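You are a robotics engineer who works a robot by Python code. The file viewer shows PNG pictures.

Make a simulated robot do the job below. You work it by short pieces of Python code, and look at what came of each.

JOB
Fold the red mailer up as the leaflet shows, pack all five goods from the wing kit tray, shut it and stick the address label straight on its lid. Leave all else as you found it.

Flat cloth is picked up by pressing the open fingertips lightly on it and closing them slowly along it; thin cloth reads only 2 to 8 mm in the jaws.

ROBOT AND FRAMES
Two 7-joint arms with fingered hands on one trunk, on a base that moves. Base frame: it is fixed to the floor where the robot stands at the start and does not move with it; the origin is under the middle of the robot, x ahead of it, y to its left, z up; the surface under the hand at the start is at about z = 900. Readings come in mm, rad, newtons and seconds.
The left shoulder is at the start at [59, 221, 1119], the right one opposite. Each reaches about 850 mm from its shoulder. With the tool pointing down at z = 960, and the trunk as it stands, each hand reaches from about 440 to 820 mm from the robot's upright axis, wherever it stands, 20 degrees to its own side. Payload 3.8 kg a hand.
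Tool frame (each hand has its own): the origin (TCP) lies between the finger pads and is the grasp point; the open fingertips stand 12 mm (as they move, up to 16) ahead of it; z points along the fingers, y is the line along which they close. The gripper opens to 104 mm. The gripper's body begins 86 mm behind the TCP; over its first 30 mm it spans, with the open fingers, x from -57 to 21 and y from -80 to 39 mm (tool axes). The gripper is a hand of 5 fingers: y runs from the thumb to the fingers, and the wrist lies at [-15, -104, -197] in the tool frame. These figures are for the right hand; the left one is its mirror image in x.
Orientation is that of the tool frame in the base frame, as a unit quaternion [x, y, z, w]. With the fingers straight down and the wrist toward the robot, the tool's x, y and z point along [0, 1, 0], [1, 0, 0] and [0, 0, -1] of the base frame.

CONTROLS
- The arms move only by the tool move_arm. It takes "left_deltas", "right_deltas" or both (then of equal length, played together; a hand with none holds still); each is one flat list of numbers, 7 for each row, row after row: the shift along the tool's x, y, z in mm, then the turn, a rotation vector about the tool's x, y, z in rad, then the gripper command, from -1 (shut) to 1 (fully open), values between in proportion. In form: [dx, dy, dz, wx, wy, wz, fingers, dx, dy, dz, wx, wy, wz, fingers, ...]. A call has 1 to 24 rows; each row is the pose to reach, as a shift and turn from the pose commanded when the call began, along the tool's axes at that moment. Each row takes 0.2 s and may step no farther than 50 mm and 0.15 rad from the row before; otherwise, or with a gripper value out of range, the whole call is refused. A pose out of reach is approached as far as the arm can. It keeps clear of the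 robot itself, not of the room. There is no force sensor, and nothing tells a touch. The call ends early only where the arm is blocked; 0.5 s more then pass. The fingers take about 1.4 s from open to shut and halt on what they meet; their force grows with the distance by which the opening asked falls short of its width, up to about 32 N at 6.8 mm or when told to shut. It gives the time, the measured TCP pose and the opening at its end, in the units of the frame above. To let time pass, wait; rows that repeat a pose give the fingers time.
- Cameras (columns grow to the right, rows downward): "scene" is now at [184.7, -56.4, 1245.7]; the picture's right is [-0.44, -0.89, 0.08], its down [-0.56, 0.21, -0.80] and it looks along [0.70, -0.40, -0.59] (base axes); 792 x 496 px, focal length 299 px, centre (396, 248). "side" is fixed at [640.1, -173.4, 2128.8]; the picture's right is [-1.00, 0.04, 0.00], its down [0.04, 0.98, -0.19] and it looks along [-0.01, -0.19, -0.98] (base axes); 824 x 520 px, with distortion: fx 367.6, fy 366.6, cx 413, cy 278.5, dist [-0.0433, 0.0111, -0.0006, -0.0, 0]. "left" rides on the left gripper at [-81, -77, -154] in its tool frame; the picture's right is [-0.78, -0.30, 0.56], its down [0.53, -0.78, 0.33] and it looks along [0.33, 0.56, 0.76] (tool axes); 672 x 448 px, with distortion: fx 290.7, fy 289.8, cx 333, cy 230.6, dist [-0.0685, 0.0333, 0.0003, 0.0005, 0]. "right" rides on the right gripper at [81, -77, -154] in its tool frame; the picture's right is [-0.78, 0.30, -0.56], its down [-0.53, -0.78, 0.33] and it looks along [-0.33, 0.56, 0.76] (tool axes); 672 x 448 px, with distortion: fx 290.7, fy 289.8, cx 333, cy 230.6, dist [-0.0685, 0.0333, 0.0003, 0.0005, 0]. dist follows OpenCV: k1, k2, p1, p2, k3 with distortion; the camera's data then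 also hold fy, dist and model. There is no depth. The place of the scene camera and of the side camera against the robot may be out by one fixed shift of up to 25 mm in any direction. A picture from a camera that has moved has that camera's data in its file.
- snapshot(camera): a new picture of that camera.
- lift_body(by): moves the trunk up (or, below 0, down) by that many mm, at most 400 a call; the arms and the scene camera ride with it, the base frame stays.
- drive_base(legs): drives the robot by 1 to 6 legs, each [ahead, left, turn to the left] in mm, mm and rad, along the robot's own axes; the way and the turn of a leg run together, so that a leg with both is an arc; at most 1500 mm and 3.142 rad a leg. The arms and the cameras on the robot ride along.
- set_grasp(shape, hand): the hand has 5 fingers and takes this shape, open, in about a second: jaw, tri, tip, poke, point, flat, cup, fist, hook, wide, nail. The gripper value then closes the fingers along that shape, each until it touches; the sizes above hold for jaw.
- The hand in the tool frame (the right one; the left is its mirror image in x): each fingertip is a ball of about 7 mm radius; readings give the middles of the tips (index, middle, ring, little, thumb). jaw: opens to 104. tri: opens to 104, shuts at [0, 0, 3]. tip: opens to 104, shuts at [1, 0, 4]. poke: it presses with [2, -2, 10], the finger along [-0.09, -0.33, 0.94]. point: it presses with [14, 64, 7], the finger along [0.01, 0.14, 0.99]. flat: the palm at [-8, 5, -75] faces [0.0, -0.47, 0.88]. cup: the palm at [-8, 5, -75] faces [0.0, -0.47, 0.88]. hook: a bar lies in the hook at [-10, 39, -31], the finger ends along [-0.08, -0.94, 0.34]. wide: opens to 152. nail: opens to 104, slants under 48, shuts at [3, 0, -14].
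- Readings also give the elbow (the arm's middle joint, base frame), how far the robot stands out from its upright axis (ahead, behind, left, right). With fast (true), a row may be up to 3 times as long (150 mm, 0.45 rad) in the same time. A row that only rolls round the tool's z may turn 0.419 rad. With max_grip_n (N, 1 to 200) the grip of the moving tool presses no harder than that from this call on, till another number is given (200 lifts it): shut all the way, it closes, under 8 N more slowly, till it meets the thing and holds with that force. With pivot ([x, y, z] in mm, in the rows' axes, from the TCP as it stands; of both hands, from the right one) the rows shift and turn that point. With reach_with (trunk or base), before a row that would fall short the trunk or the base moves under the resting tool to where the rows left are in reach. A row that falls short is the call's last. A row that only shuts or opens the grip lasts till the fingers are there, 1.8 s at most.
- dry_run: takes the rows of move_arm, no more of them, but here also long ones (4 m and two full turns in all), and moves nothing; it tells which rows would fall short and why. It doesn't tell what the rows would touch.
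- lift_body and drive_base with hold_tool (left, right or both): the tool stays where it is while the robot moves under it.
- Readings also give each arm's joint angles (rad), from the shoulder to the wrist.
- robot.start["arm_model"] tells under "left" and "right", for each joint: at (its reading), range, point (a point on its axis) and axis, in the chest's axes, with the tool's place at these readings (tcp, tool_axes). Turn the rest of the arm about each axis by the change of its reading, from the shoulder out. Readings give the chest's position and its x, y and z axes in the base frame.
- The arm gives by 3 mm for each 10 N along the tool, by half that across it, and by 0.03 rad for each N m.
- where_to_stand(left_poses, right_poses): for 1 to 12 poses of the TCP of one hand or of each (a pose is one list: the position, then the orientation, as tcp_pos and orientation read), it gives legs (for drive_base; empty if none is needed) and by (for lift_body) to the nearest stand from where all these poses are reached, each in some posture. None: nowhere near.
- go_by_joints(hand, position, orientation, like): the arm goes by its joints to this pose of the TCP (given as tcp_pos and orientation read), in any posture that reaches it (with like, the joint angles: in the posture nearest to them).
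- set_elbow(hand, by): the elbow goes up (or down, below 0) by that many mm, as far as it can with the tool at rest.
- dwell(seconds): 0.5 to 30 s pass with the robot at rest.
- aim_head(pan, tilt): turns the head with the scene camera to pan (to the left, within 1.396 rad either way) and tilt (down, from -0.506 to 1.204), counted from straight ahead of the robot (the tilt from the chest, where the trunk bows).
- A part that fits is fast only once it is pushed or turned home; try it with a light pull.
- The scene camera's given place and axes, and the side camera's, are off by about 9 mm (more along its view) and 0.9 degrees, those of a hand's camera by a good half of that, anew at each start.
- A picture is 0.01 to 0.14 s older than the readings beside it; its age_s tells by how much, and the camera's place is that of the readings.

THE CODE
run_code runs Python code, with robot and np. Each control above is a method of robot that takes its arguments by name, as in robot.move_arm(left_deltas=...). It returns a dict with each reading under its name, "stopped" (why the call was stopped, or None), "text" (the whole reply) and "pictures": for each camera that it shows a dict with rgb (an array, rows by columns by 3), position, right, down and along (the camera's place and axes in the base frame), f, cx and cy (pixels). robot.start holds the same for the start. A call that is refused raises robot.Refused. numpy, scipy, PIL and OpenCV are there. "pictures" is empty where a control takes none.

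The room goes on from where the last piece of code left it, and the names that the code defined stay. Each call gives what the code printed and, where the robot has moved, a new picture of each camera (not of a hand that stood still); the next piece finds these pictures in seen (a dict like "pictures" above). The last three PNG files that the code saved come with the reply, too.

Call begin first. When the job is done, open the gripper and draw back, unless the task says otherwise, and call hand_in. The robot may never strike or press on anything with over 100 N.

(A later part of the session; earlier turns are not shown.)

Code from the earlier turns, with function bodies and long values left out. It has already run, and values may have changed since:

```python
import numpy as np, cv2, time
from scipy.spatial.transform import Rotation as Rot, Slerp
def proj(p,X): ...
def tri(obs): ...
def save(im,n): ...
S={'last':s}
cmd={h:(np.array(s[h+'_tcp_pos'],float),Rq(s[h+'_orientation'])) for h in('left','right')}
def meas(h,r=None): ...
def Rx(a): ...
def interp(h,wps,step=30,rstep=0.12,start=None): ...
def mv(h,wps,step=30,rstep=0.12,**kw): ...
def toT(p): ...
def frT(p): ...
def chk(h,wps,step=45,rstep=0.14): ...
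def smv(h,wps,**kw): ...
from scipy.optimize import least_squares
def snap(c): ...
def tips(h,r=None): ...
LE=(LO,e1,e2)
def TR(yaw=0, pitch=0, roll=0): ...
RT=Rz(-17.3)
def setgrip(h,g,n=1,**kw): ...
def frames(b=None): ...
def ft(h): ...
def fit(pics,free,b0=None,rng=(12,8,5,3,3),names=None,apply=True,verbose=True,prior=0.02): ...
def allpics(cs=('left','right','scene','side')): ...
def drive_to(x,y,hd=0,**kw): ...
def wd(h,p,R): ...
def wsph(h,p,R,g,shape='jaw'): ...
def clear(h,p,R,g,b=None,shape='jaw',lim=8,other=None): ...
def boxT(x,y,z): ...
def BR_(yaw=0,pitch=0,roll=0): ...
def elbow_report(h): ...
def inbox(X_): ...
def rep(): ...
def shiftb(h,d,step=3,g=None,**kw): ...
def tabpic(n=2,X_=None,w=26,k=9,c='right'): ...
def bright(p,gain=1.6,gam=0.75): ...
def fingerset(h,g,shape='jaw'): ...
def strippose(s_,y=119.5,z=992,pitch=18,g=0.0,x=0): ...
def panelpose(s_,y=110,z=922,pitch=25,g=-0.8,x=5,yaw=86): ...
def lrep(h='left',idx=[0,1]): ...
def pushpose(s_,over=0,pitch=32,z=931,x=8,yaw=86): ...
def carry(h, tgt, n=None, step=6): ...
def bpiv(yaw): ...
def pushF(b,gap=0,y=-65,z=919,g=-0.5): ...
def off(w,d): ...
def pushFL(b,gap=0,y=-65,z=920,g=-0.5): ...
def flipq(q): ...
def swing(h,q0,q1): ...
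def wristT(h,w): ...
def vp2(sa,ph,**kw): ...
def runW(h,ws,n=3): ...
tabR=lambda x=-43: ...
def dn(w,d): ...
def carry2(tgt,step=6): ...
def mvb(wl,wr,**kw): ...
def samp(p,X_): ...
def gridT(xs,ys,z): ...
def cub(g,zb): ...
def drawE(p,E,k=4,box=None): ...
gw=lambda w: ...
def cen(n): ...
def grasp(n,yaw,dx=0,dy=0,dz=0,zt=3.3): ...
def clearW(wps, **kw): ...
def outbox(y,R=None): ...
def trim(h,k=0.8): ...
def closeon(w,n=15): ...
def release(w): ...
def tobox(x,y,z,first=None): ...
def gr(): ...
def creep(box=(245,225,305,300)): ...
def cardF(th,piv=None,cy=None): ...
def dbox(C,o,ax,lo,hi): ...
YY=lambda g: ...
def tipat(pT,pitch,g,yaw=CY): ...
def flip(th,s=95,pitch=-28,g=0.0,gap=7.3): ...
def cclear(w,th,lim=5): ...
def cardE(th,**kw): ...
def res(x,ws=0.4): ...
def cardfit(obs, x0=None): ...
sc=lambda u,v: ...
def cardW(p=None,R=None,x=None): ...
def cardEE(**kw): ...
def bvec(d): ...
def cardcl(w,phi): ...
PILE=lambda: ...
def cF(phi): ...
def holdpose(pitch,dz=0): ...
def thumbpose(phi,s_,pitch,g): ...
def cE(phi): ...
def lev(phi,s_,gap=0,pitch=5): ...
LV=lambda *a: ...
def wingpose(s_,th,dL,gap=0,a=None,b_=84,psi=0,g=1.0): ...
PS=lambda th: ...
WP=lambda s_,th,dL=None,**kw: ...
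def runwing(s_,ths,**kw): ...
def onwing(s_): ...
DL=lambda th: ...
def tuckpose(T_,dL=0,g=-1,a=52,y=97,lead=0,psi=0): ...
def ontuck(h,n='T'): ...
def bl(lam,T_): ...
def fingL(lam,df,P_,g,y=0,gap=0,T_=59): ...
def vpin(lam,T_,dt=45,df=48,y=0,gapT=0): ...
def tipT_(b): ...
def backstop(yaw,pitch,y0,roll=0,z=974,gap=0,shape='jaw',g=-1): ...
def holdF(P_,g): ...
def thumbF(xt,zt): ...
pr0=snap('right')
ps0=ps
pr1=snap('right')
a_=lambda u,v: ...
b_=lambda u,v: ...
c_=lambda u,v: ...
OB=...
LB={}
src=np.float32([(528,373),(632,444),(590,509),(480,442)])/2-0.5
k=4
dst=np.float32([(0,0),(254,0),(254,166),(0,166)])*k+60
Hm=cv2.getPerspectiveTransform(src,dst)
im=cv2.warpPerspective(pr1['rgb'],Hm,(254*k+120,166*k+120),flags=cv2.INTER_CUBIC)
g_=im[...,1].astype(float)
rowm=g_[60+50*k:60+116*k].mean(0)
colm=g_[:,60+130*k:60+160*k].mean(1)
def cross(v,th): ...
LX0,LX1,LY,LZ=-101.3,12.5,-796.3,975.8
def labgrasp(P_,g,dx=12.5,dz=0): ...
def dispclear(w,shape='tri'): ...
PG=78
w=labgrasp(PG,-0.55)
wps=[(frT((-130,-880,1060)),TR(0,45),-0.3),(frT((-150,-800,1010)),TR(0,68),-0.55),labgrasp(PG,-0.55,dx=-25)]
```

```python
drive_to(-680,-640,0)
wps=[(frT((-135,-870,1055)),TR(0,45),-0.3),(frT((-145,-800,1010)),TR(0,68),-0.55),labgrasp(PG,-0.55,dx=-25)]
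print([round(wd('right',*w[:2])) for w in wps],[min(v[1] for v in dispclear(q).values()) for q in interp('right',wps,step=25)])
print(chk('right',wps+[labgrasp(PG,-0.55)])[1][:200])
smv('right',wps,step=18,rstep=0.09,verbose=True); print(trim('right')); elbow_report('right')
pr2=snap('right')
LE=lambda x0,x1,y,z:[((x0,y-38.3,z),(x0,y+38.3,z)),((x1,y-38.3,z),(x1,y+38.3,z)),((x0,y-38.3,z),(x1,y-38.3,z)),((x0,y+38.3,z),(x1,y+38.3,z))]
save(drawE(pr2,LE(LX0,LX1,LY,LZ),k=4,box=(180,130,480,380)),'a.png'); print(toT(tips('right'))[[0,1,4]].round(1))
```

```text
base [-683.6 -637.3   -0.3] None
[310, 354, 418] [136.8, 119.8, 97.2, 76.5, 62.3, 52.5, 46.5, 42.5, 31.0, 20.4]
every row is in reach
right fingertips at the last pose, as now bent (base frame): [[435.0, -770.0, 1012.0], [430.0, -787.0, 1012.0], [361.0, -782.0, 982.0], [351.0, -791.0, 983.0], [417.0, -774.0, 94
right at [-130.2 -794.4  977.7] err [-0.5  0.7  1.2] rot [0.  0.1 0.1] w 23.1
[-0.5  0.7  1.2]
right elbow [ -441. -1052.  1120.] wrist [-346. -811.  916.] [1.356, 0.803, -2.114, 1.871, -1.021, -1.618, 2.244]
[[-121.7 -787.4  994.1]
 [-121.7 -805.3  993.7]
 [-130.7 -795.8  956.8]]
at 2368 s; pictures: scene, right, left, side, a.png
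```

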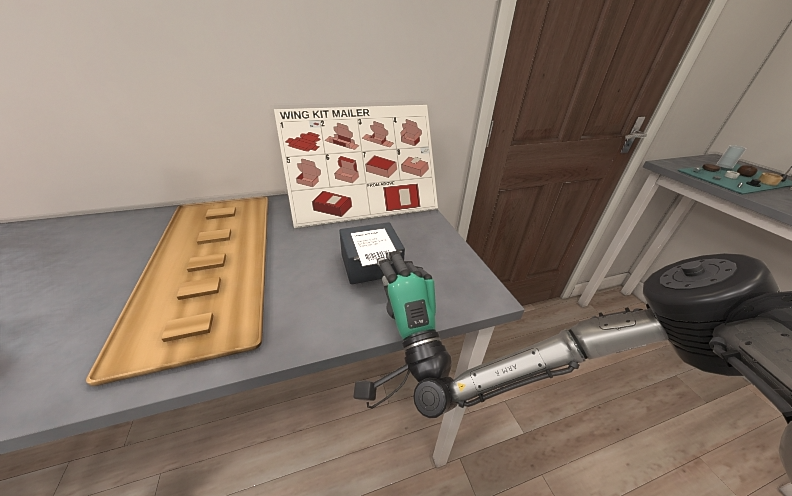

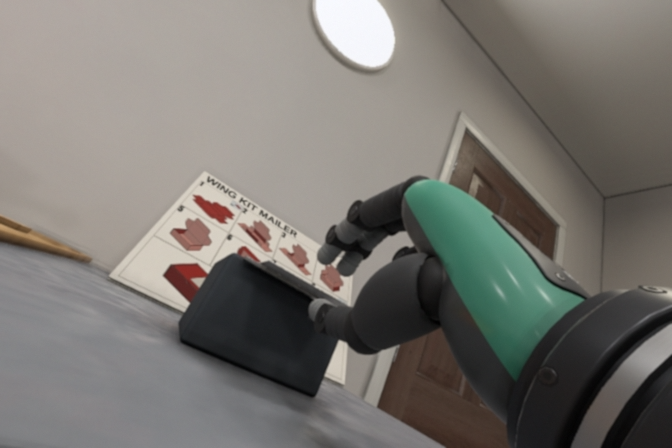

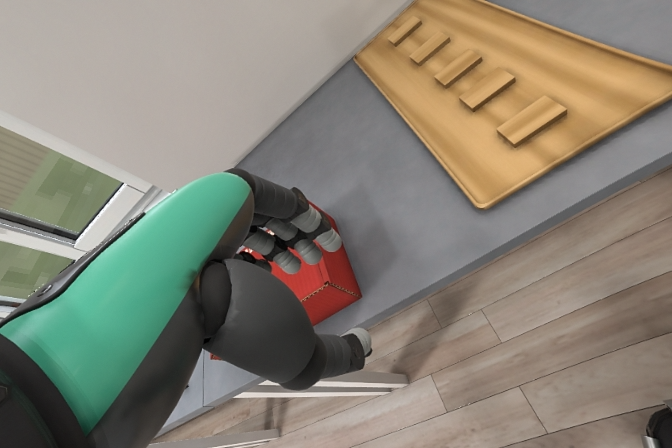

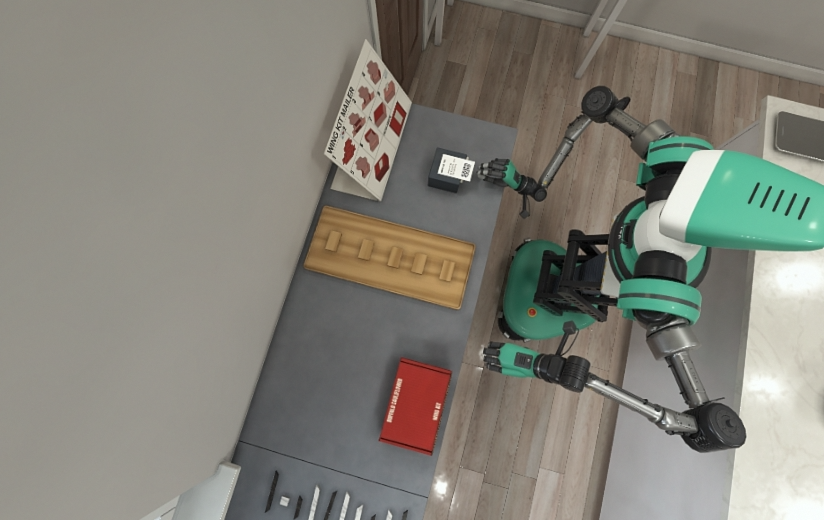

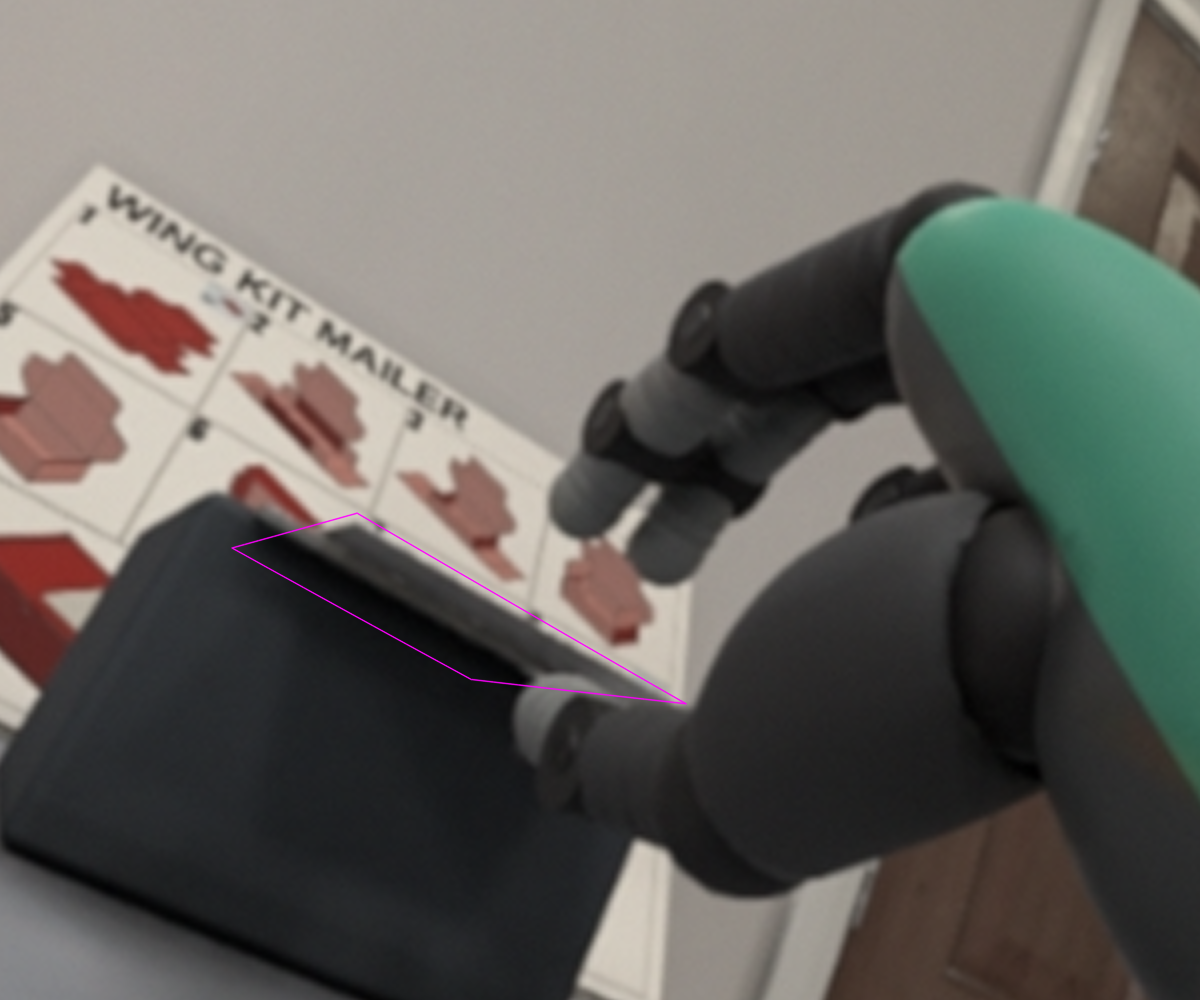

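```python
LZ=974.8
smv('right',[labgrasp(PG,-0.55,dx=0),labgrasp(PG,-0.55,dx=13.5)],step=6,verbose=True); print(trim('right'),toT(tips('right'))[[0,1,4]].round(1))
setgrip('right',-0.75,2,verbose=False); setgrip('right',-0.88,2,verbose=False); print(toT(tips('right'))[[0,1,4]].round(1))
pa=snap('right')
setgrip('right',-1,1,max_grip_n=15,verbose=False); setgrip('right',-1,4); print(toT(tips('right'))[[0,1,4]].round(1),ft('right')[[0,1,4]])
pr2=snap('right'); ps=snap('scene')
save(np.hstack([drawE(p,LE(LX0,LX1,LY,LZ),k=4,box=(220,200,400,350)) for p in (pa,pr2)]),'a.png'); save(drawE(ps,LE(LX0,LX1,LY,LZ),k=8,box=(325,215,435,305)),'b.png')
```

```text
right at [ -93.1 -796.   974.6] err [-1.9 -0.9 -0.9] rot [-0.  0.  0.] w 23.1
[-1.9 -0.9 -0.9] [[ -82.2 -787.3  994.4]
 [ -82.2 -805.2  994. ]
 [ -91.3 -795.7  957.1]]
[[ -85.7 -787.8  983.5]
 [ -85.4 -803.2  983.7]
 [ -90.5 -793.9  971.4]]
right at [ -90.3 -796.   976.8] err [ 1.  -0.9  1.3] rot [-0.   0.   0.2] w 4.6
[[ -86.2 -787.   983.2]
 [ -85.6 -805.3  983.2]
 [ -89.8 -795.3  972.5]] [[ 8.9  7.1  2.7]
 [-9.4  7.2  3.2]
 [ 0.7 -4.1  1.3]]
at 2376 s; pictures: scene, right, side, a.png, b.png
```

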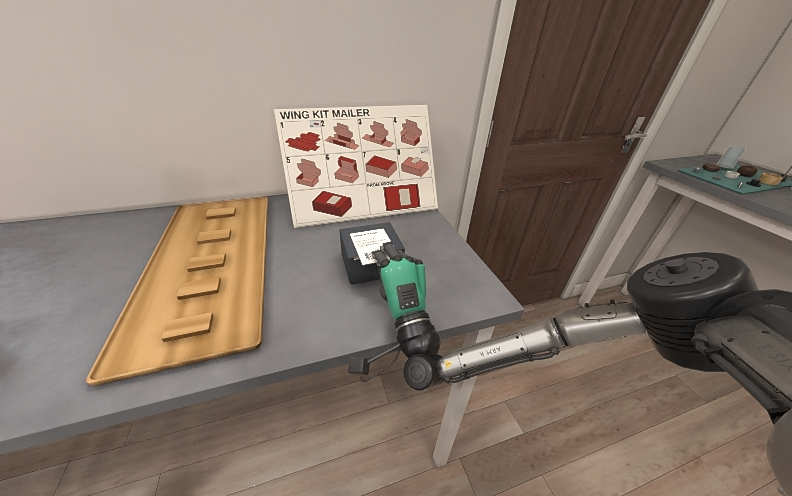

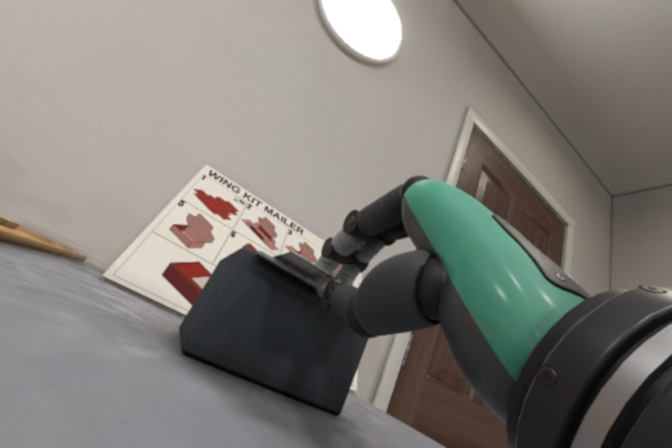

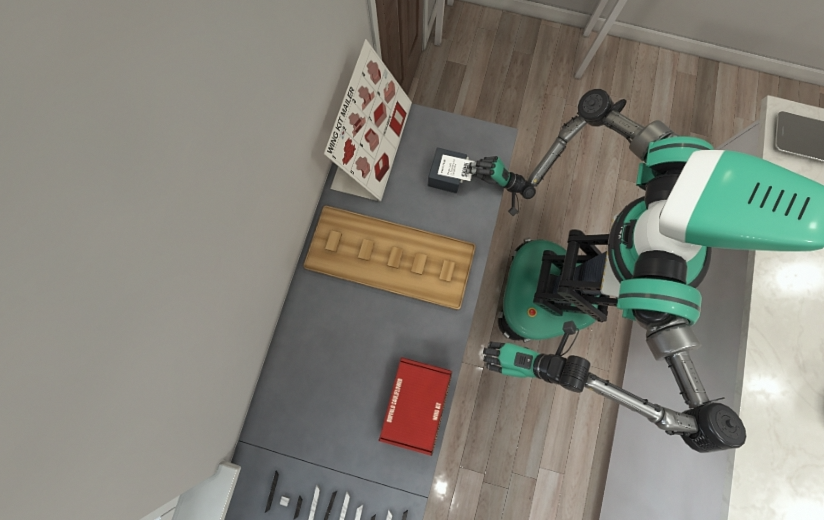

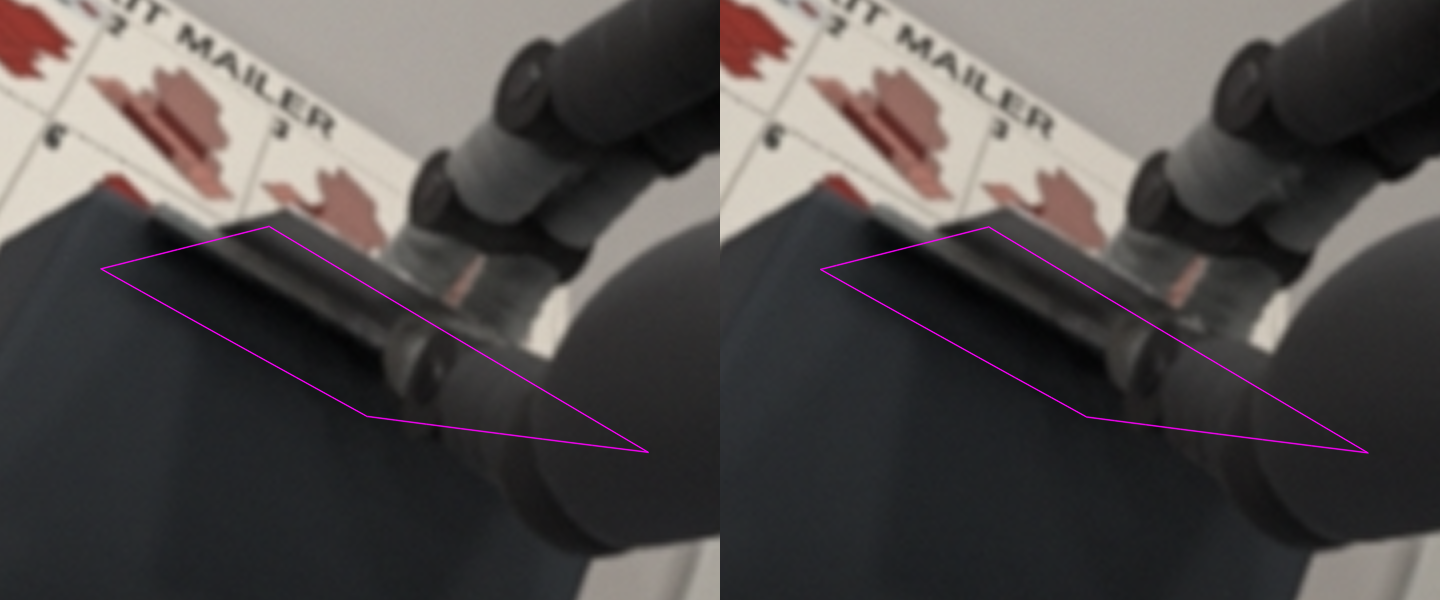

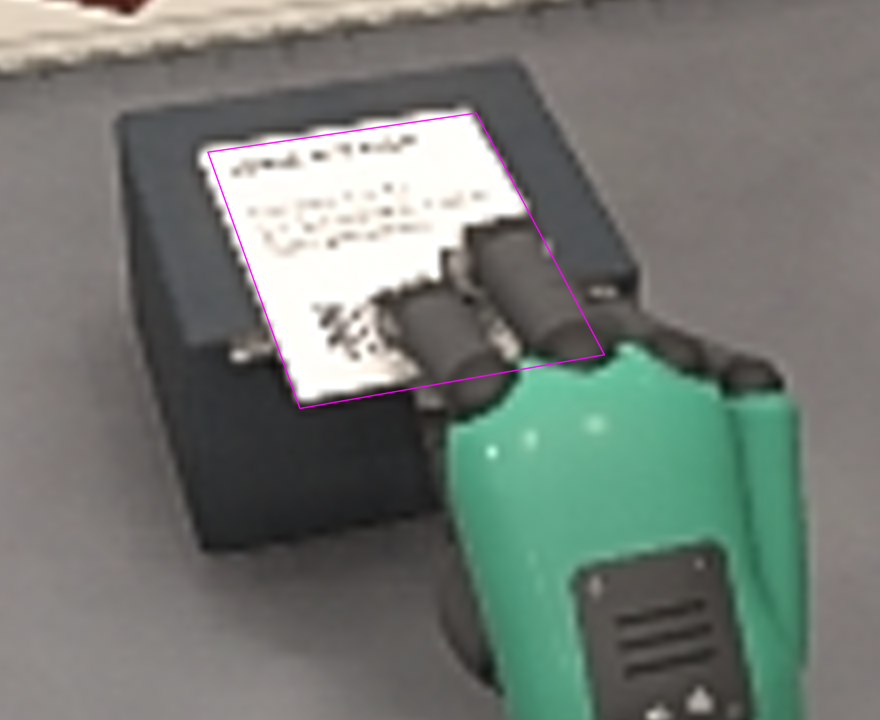

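```python
p0=cmd['right'][0].copy(); R=cmd['right'][1]
mv('right',[(p0+RT@np.array([0.3,0,10]),R),(p0+RT@np.array([2,0,25]),R)],step=2.5)
print(ft('right')[[0,1,4]])
pr2=snap('right'); ps=snap('scene')
save(drawE(pr2,LE(LX0,LX1,LY,LZ),k=4,box=(180,180,420,380)),'a.png'); save(drawE(ps,LE(LX0,LX1,LY,LZ),k=8,box=(325,215,435,305)),'b.png')
```

```text
right at [ -88.5 -795.1 1000.1] err [ 0.7 -0.  -0.4] rot [-0.   0.2 -0.1] w 4.5
[[ 8.9  7.1  2.7]
 [-8.5  7.   2.6]
 [ 1.8 -2.3  1.5]]
at 2378 s; pictures: scene, right, side, a.png, b.png
```

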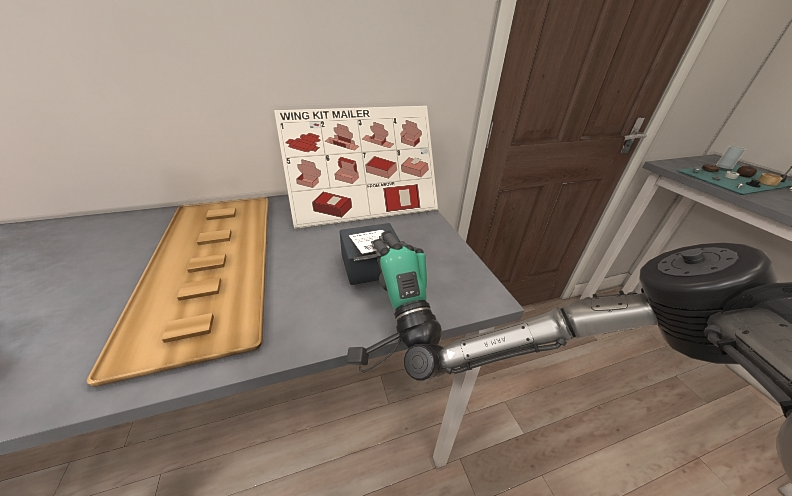

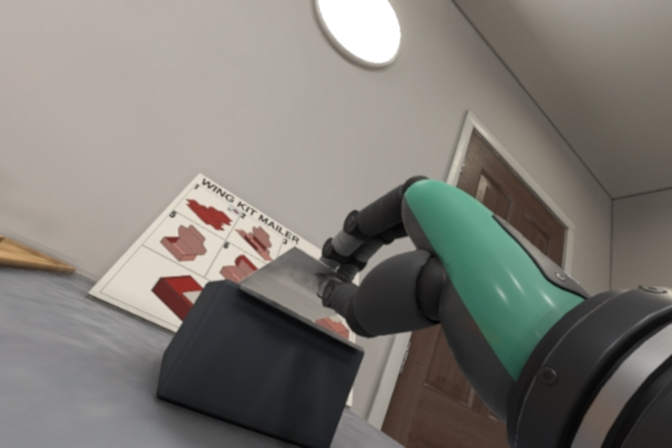

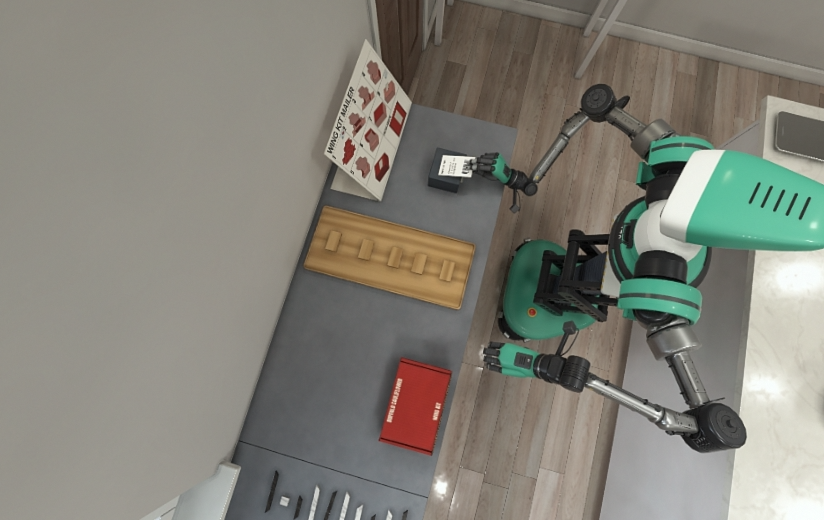

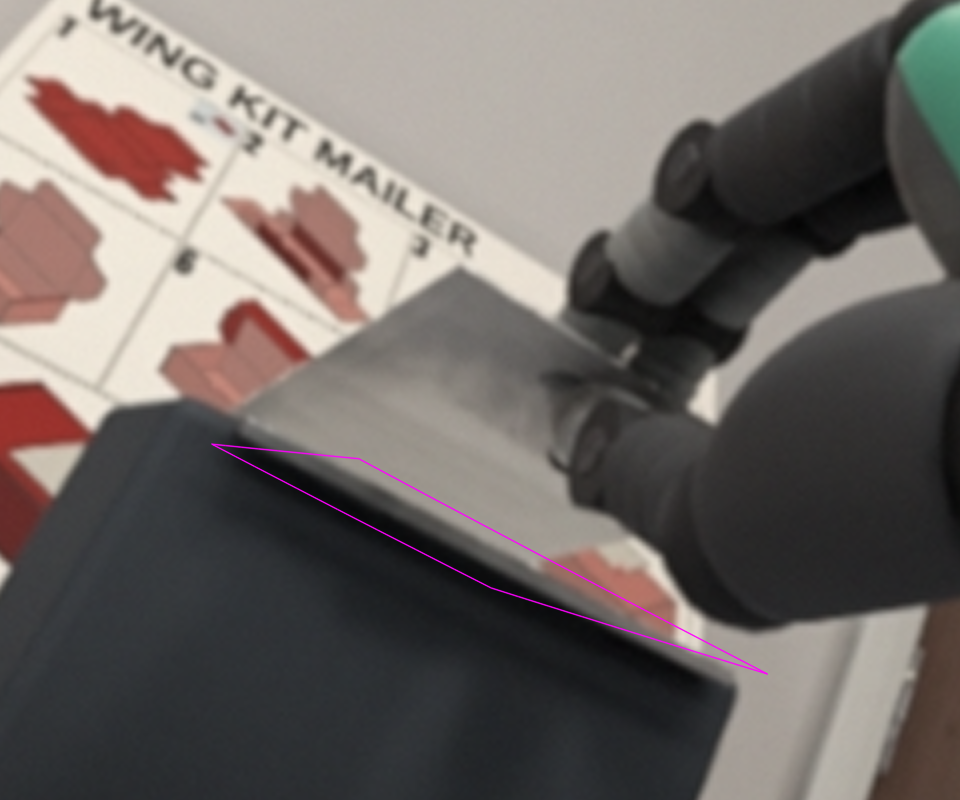

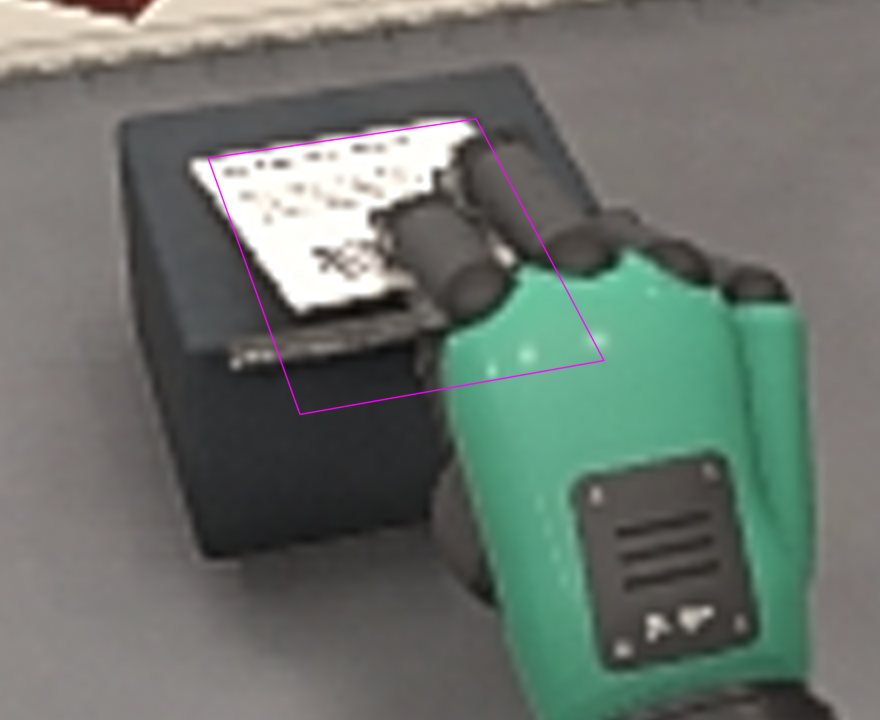

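```python
mv('right',[(p0+RT@np.array([3,0,45]),R)],step=2.5,max_grip_n=8); print(ft('right')[[0,1,4]])
mv('right',[(p0+RT@np.array([0,0,85]),R)],step=5); print(ft('right')[[0,1,4]])
pr2=snap('right'); ps=snap('scene'); psd=snap('side')
save(cv2.resize(pr2['rgb'][200:380,200:420],None,fx=6,fy=6,interpolation=cv2.INTER_CUBIC),'a.png'); save(cv2.resize(ps['rgb'][185:295,325:445],None,fx=8,fy=8,interpolation=cv2.INTER_CUBIC),'b.png'); save(cv2.resize(psd['rgb'][135:205,420:510],None,fx=10,fy=10,interpolation=cv2.INTER_CUBIC),'c.png')
```

```text
right at [ -87.2 -795.  1021. ] err [1.  0.1 0.5] rot [-0.   0.1  0.1] w 3.1
[[ 9.1  7.   3.4]
 [-8.5  8.1  4.5]
 [ 0.6 -3.6  0.1]]
right at [ -90.6 -794.3 1062.8] err [0.6 0.8 2.3] rot [-0.   0.1  0.1] w 3.1
[[ 9.1  7.   3.4]
 [-8.5  8.1  4.5]
 [ 0.6 -3.6  0.1]]
at 2383 s; pictures: scene, right, side, a.png, b.png, c.png
```

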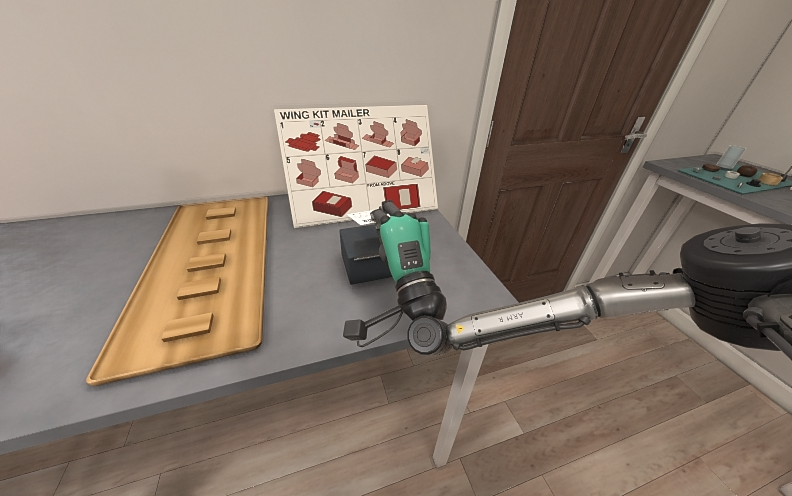

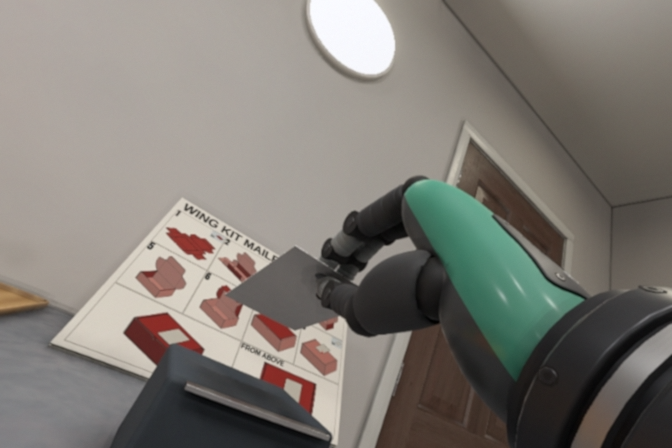

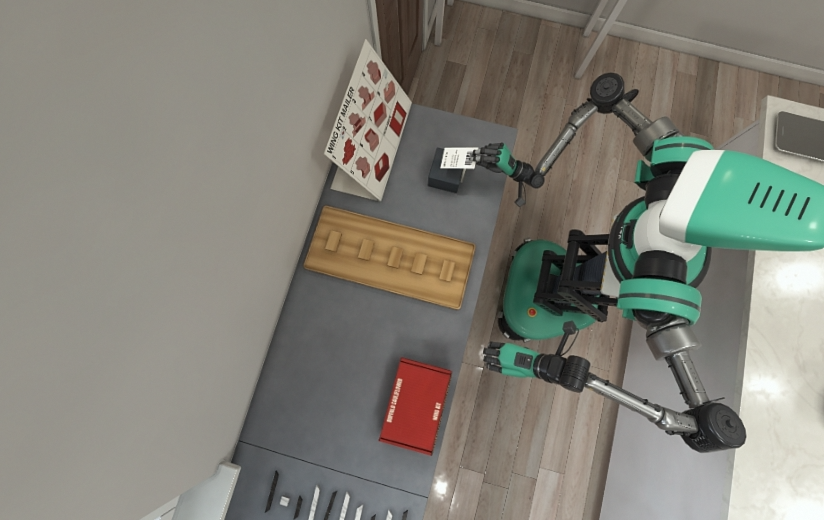

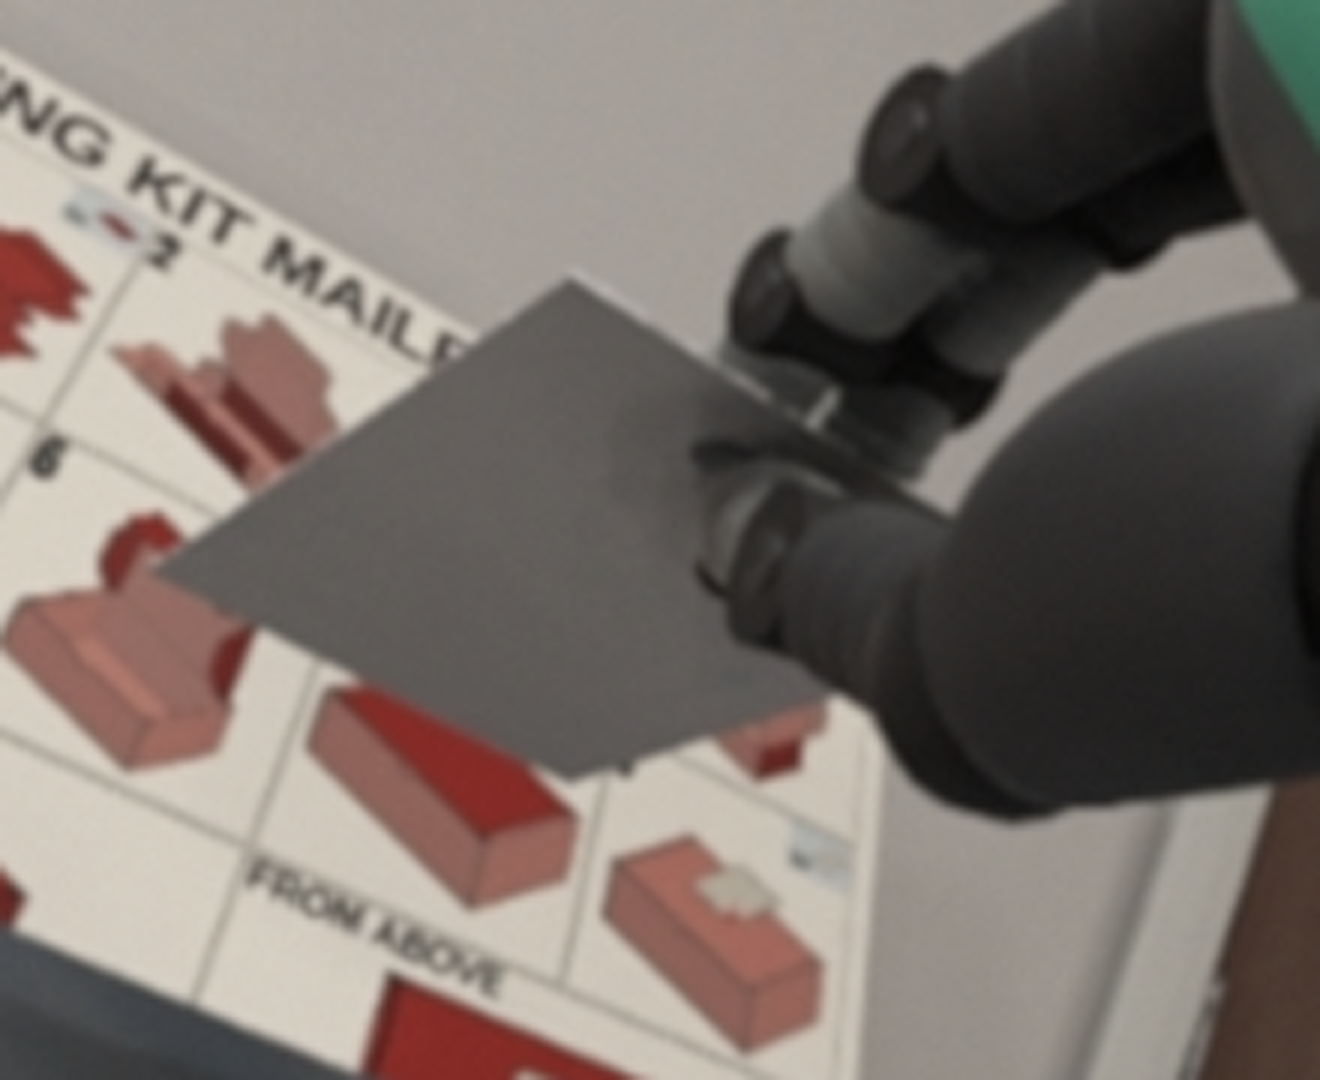

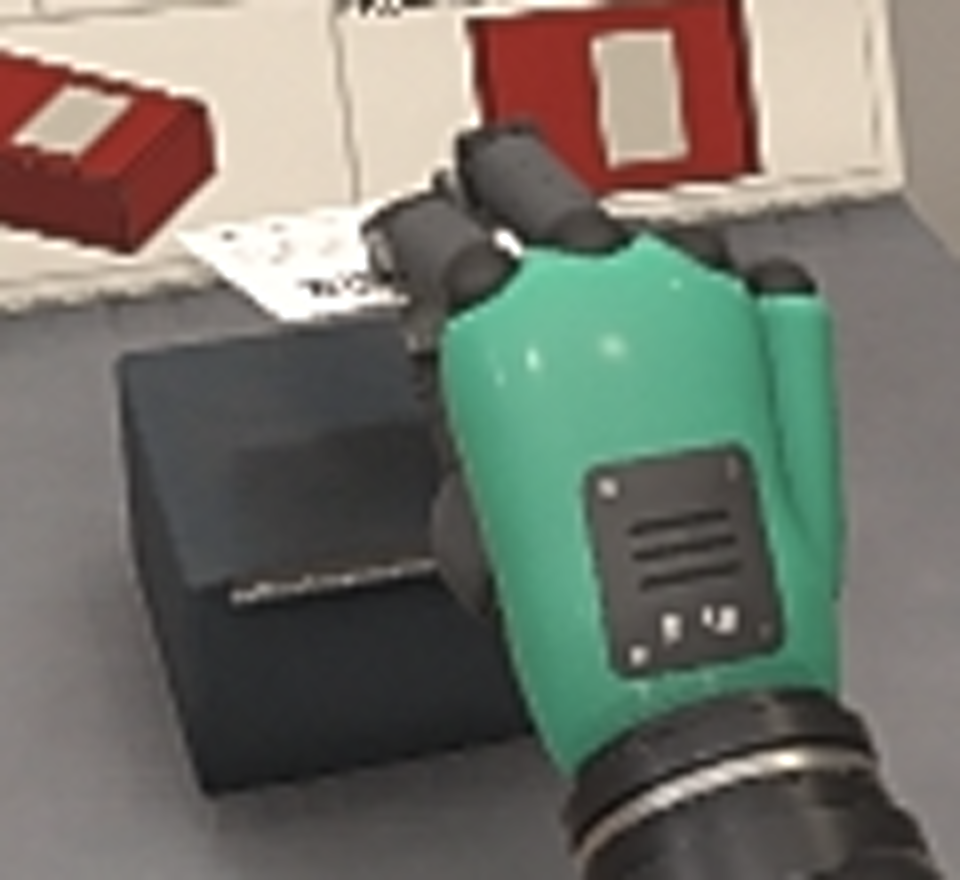

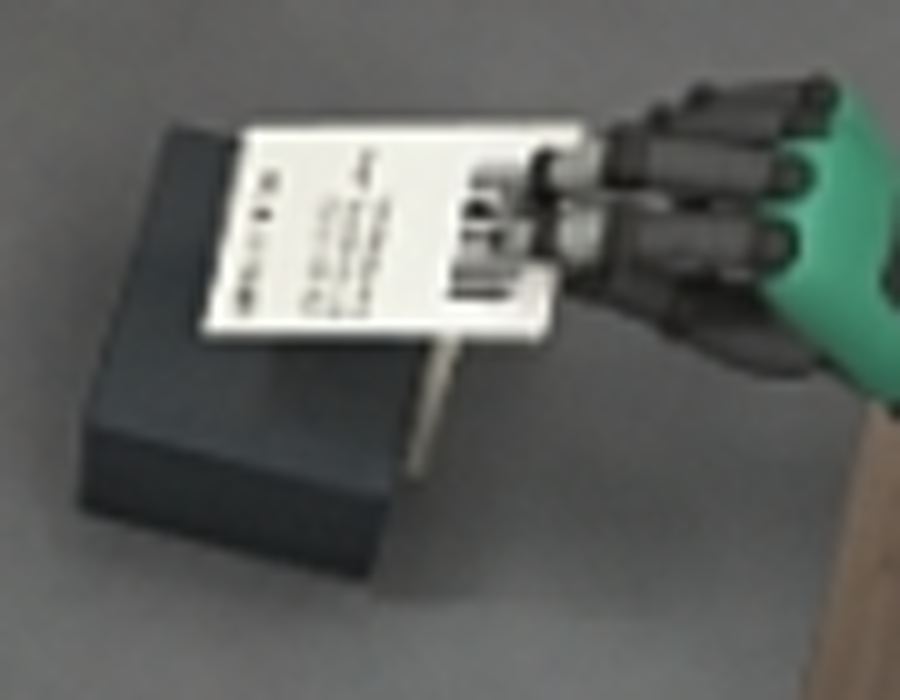

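```python
LL,LWD=114.0,76.6
def labpts(x,p,R,ab=((0,1),(0,-1),(1,-1),(1,1))):
    Rc=Rot.from_rotvec(x[3:]).as_matrix(); return np.array([p+R@(x[:3]+Rc@np.array([b*LWD/2,0,a*LL])) for a,b in ab])
def labfit(obs,x0=None):
    p,R=meas('right')
    def res(x):
        r=[]
        for pic,ob,w in obs:
            for ab,uv in ob: r+=list(w*(proj(pic,labpts(x,p,R,[ab]))[0]-np.array(uv)))
        return r
    s=least_squares(res,x0 if x0 is not None else [0,2,-12,0,0,0]); print(s.x[:3].round(1),np.degrees(s.x[3:]).round(1),np.round(s.fun,1)); return s.x
cr=lambda x0,y0,k:(lambda u,v:(x0+u/k-0.5,y0+v/k-0.5))
a_,b_,c_=cr(200,200,6),cr(325,185,8),cr(420,135,10)
LXH=labfit([(pr2,[((0,1),a_(570,277)),((1,1),a_(152,572)),((1,-1),a_(570,782))],1),(ps,[((1,1),b_(175,233)),((0,1),b_(282,322))],0.6),(psd,[((1,1),c_(203,335)),((1,-1),c_(243,128)),((0,-1),c_(584,124)),((0,1),c_(546,336))],0.6)])
labfit([(pr2,[((0,1),a_(570,277)),((1,1),a_(152,572)),((1,-1),a_(570,782))],1)],LXH)
print(toT(labpts(LXH,*meas('right'))).round(1))
```

```text
[-1.4  2.4 -8.1] [ 7.6  2.8 -1.2] [ 0.1  0.1 -0.6 -0.3  0.6  0.2  0.1  0.3 -0.  -0.2 -0.2 -0.2  0.  -0.1 -0.4  0.2 -0.6  0.2]
[-2.7  5.  -3.5] [ 8.3  2.8 -1.1] [-0.  0. -0. -0.  0.  0.]
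[[-100.1 -757.4 1066.6]
 [ -95.9 -833.9 1067.2]
 [  11.2 -828.3 1028.7]
 [   7.  -751.9 1028.1]]
at 2383 s; pictures: none, as the robot has not moved
```

```python
mv('right',[(cmd['right'][0]+RT@np.array([-50,0,15]),cmd['right'][1])],step=8,verbose=False)
pa=snap('right')
drive_to(-650,-20,0)
r=robot.aim_head(pan=0.0,tilt=0.62); S['last']=r
pb=snap('right'); print(ft('right')[[0,1,4]],toT(cmd['right'][0]),toT(cmd['left'][0]))
labE=lambda: (lambda c:[(c[i],c[(i+1)%4]) for i in range(4)])(toT(labpts(LXH,*meas('right'))))
save(drawE(pb,labE(),k=6,box=(200,200,420,380)),'a.png')
```

```text
base [-650.1  -26.1   -0.7] None
[[ 8.   7.   3. ]
 [-9.1  7.5  4.2]
 [ 0.8 -4.   1.1]] [-107.791 -186.507 1076.4  ] [-262.765  393.444 1135.2  ]
at 2390 s; pictures: scene, right, left, side, a.png
```

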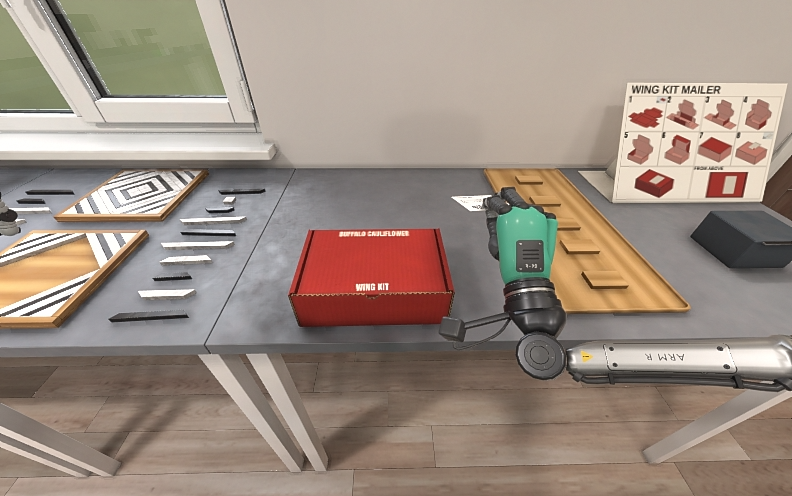

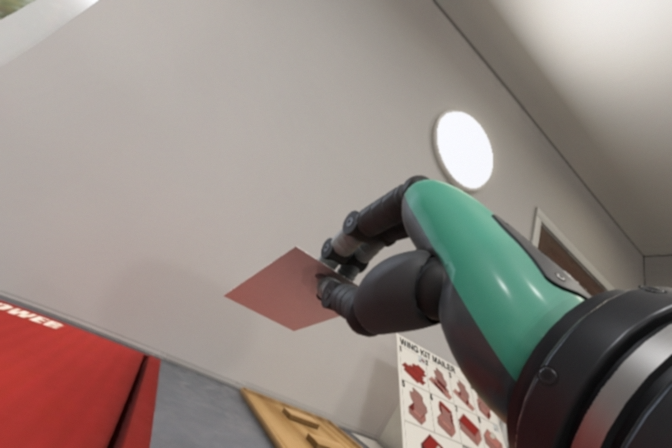

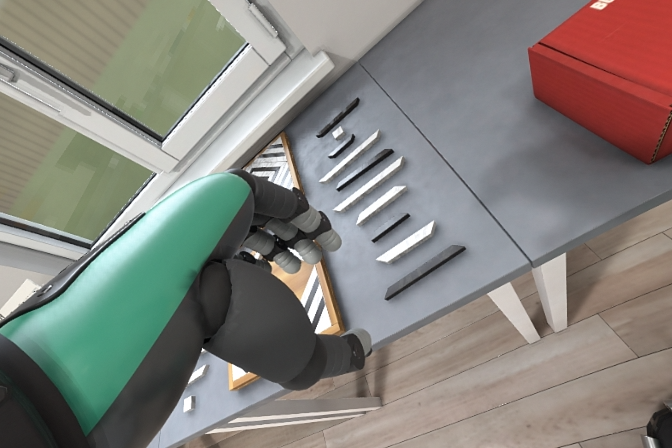

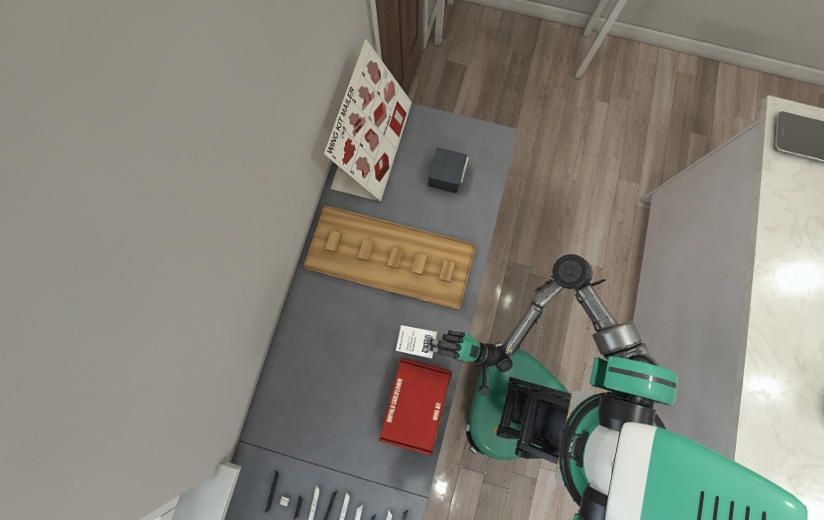

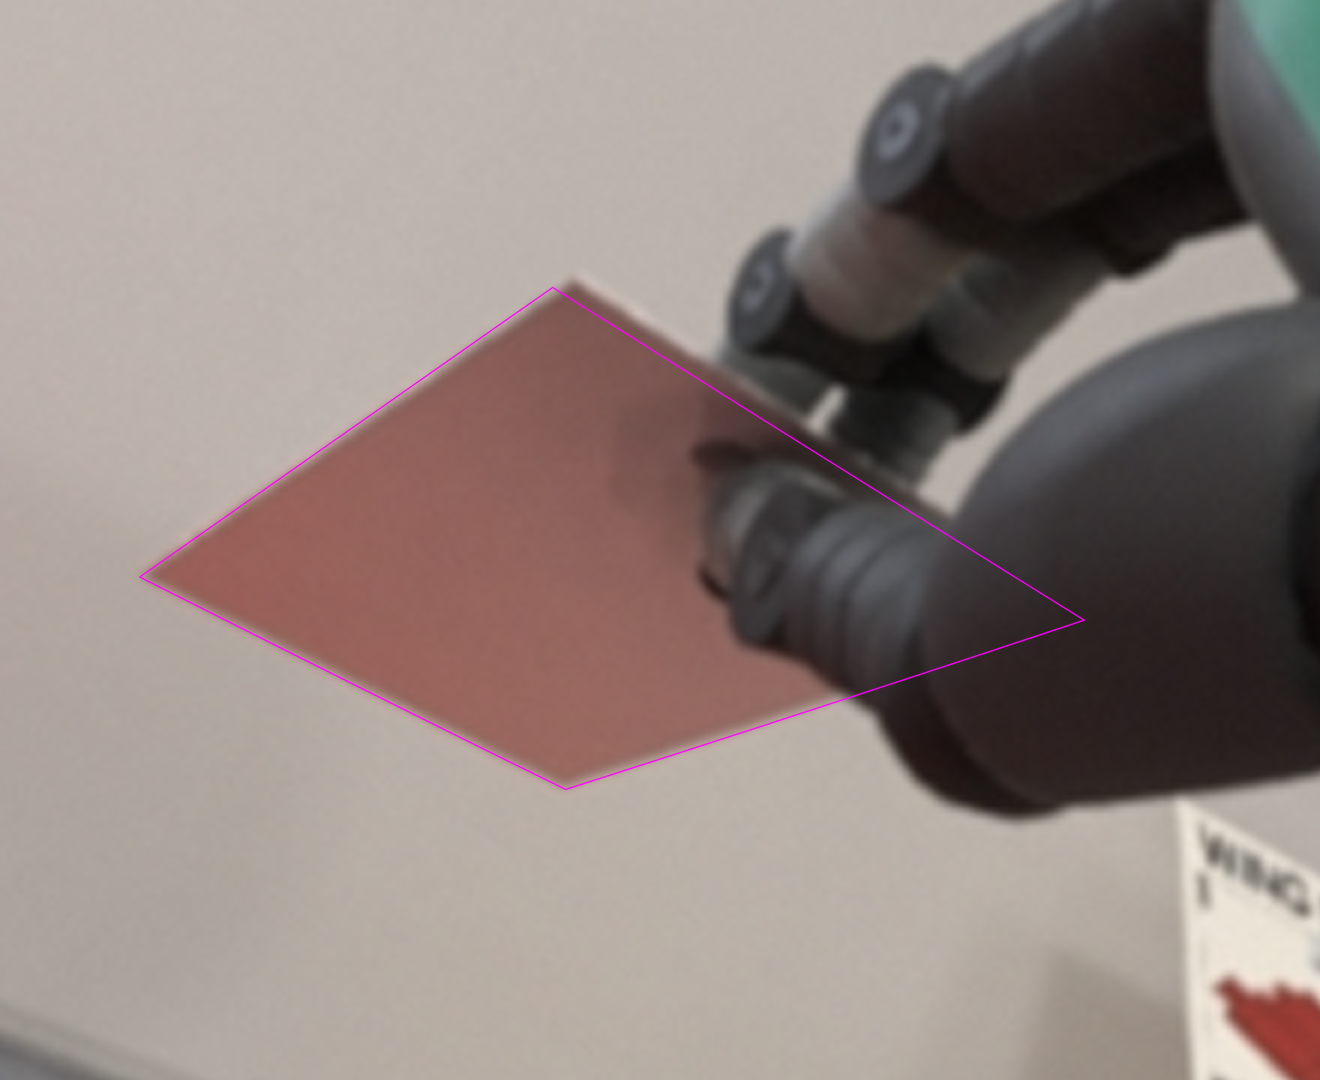

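```python
P=allpics(); fit([P[0],P[2],P[3]],['x','y','yaw','F','B','L'],rng=(5,3),names=['0','F','B','L','SL','SR','JL','JR']); Wb=frames()['0']
TX,TY,TZ,TYAW=57.5,-19.5,984.5,0.0
def labpose(tilt,mis=0,dz=0,g=-1):
    Rc=Rot.from_rotvec(LXH[3:]).as_matrix(); pv=np.array([0,2,3.]); M=Rx(-mis); Rc2=M@Rc; o2=pv+M@(LXH[:3]-pv)
    R=BR_(TYAW,90-tilt)@Rc2.T
    return (boxT(TX,TY,TZ+dz)-R@(o2+Rc2@np.array([0,0,LL])),R,g)
def pressL(x,y,z,P_=-28,g=-0.7,yaw=0,roll=0):
    R=BR_(yaw,P_,roll); return (boxT(x,y,z)-R@np.array([2.5,YY(g),3.7]),R,g)
LP=pressL(TX-9,TY,TZ+10)
for a in ((24,0,12),(24,0,0),(20,6),(17,11),(15,15),(14,19)):
    w=labpose(*a); print(a,inbox(w[0]),'pitch',round(np.degrees(np.arccos(-w[1][2,2]))),round(wd('right',*w[:2])),clear('right',*w,shape='tri',lim=12,other=(*LP,'tri')))
print(wristT('left',LP),round(wd('left',*LP[:2])),clear('left',*LP,shape='tri',lim=20))
LH=pressL(TX+5,TY+10,TZ+60)
LWP=[(frT((-130,330,1120)),BR_(0,-10),-0.7),(frT((-60,150,1080)),BR_(0,-25),-0.7),LH]
print(chk('left',LWP+[LP])[1][:150]); print(chk('right',[labpose(22,0,55),labpose(24,0,12),labpose(15,15)])[1][:150])
```

```text
{'x': -113.4, 'y': 2.2, 'yaw': 0.2, 'F': 88.8, 'B': 91.0, 'L': 90.9} n 1036 med 0.17
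(24, 0, 12) [ -39.5  -18.5 1038.2] pitch 74 392 {}
(24, 0, 0) [ -39.5  -18.5 1026.2] pitch 74 399 {}
(20, 6) [ -42.3  -18.5 1019.7] pitch 72 396 {'F': ('thumb2', 8.8)}
(17, 11) [ -44.   -18.5 1014.8] pitch 70 392 {'F': ('thumb2', 5.6), 'L': ('thumb2', 10.7), 'T': ('thumb2', 10.7)}
(15, 15) [ -45.1  -18.5 1011.4] pitch 68 389 {'F': ('thumb2', 3.8), 'L': ('thumb2', 8.1), 'T': ('thumb2', 8.7)}
(14, 19) [ -45.6  -18.5 1009.9] pitch 65 382 {'F': ('thumb2', 3.9), 'L': ('thumb2', 7.6), 'T': ('thumb2', 9.1)}
[ -76.   -5. 1227.] 572 {'B': ('index1', 11.9), 'L': ('index1', 2.7)}
every row is in reach
left fingertips at the last pose, as now bent (base frame): [[695.0, -53.0, 986.0], [700.0, -36.0, 986.0], [707.0, -22.0, 988.0]
every row is in reach
right fingertips at the last pose, as now bent (base frame): [[599.0, -6.0, 1017.0], [594.0, -23.0, 1018.0], [524.0, -14.0, 1033
at 2390 s; pictures: scene, side
```

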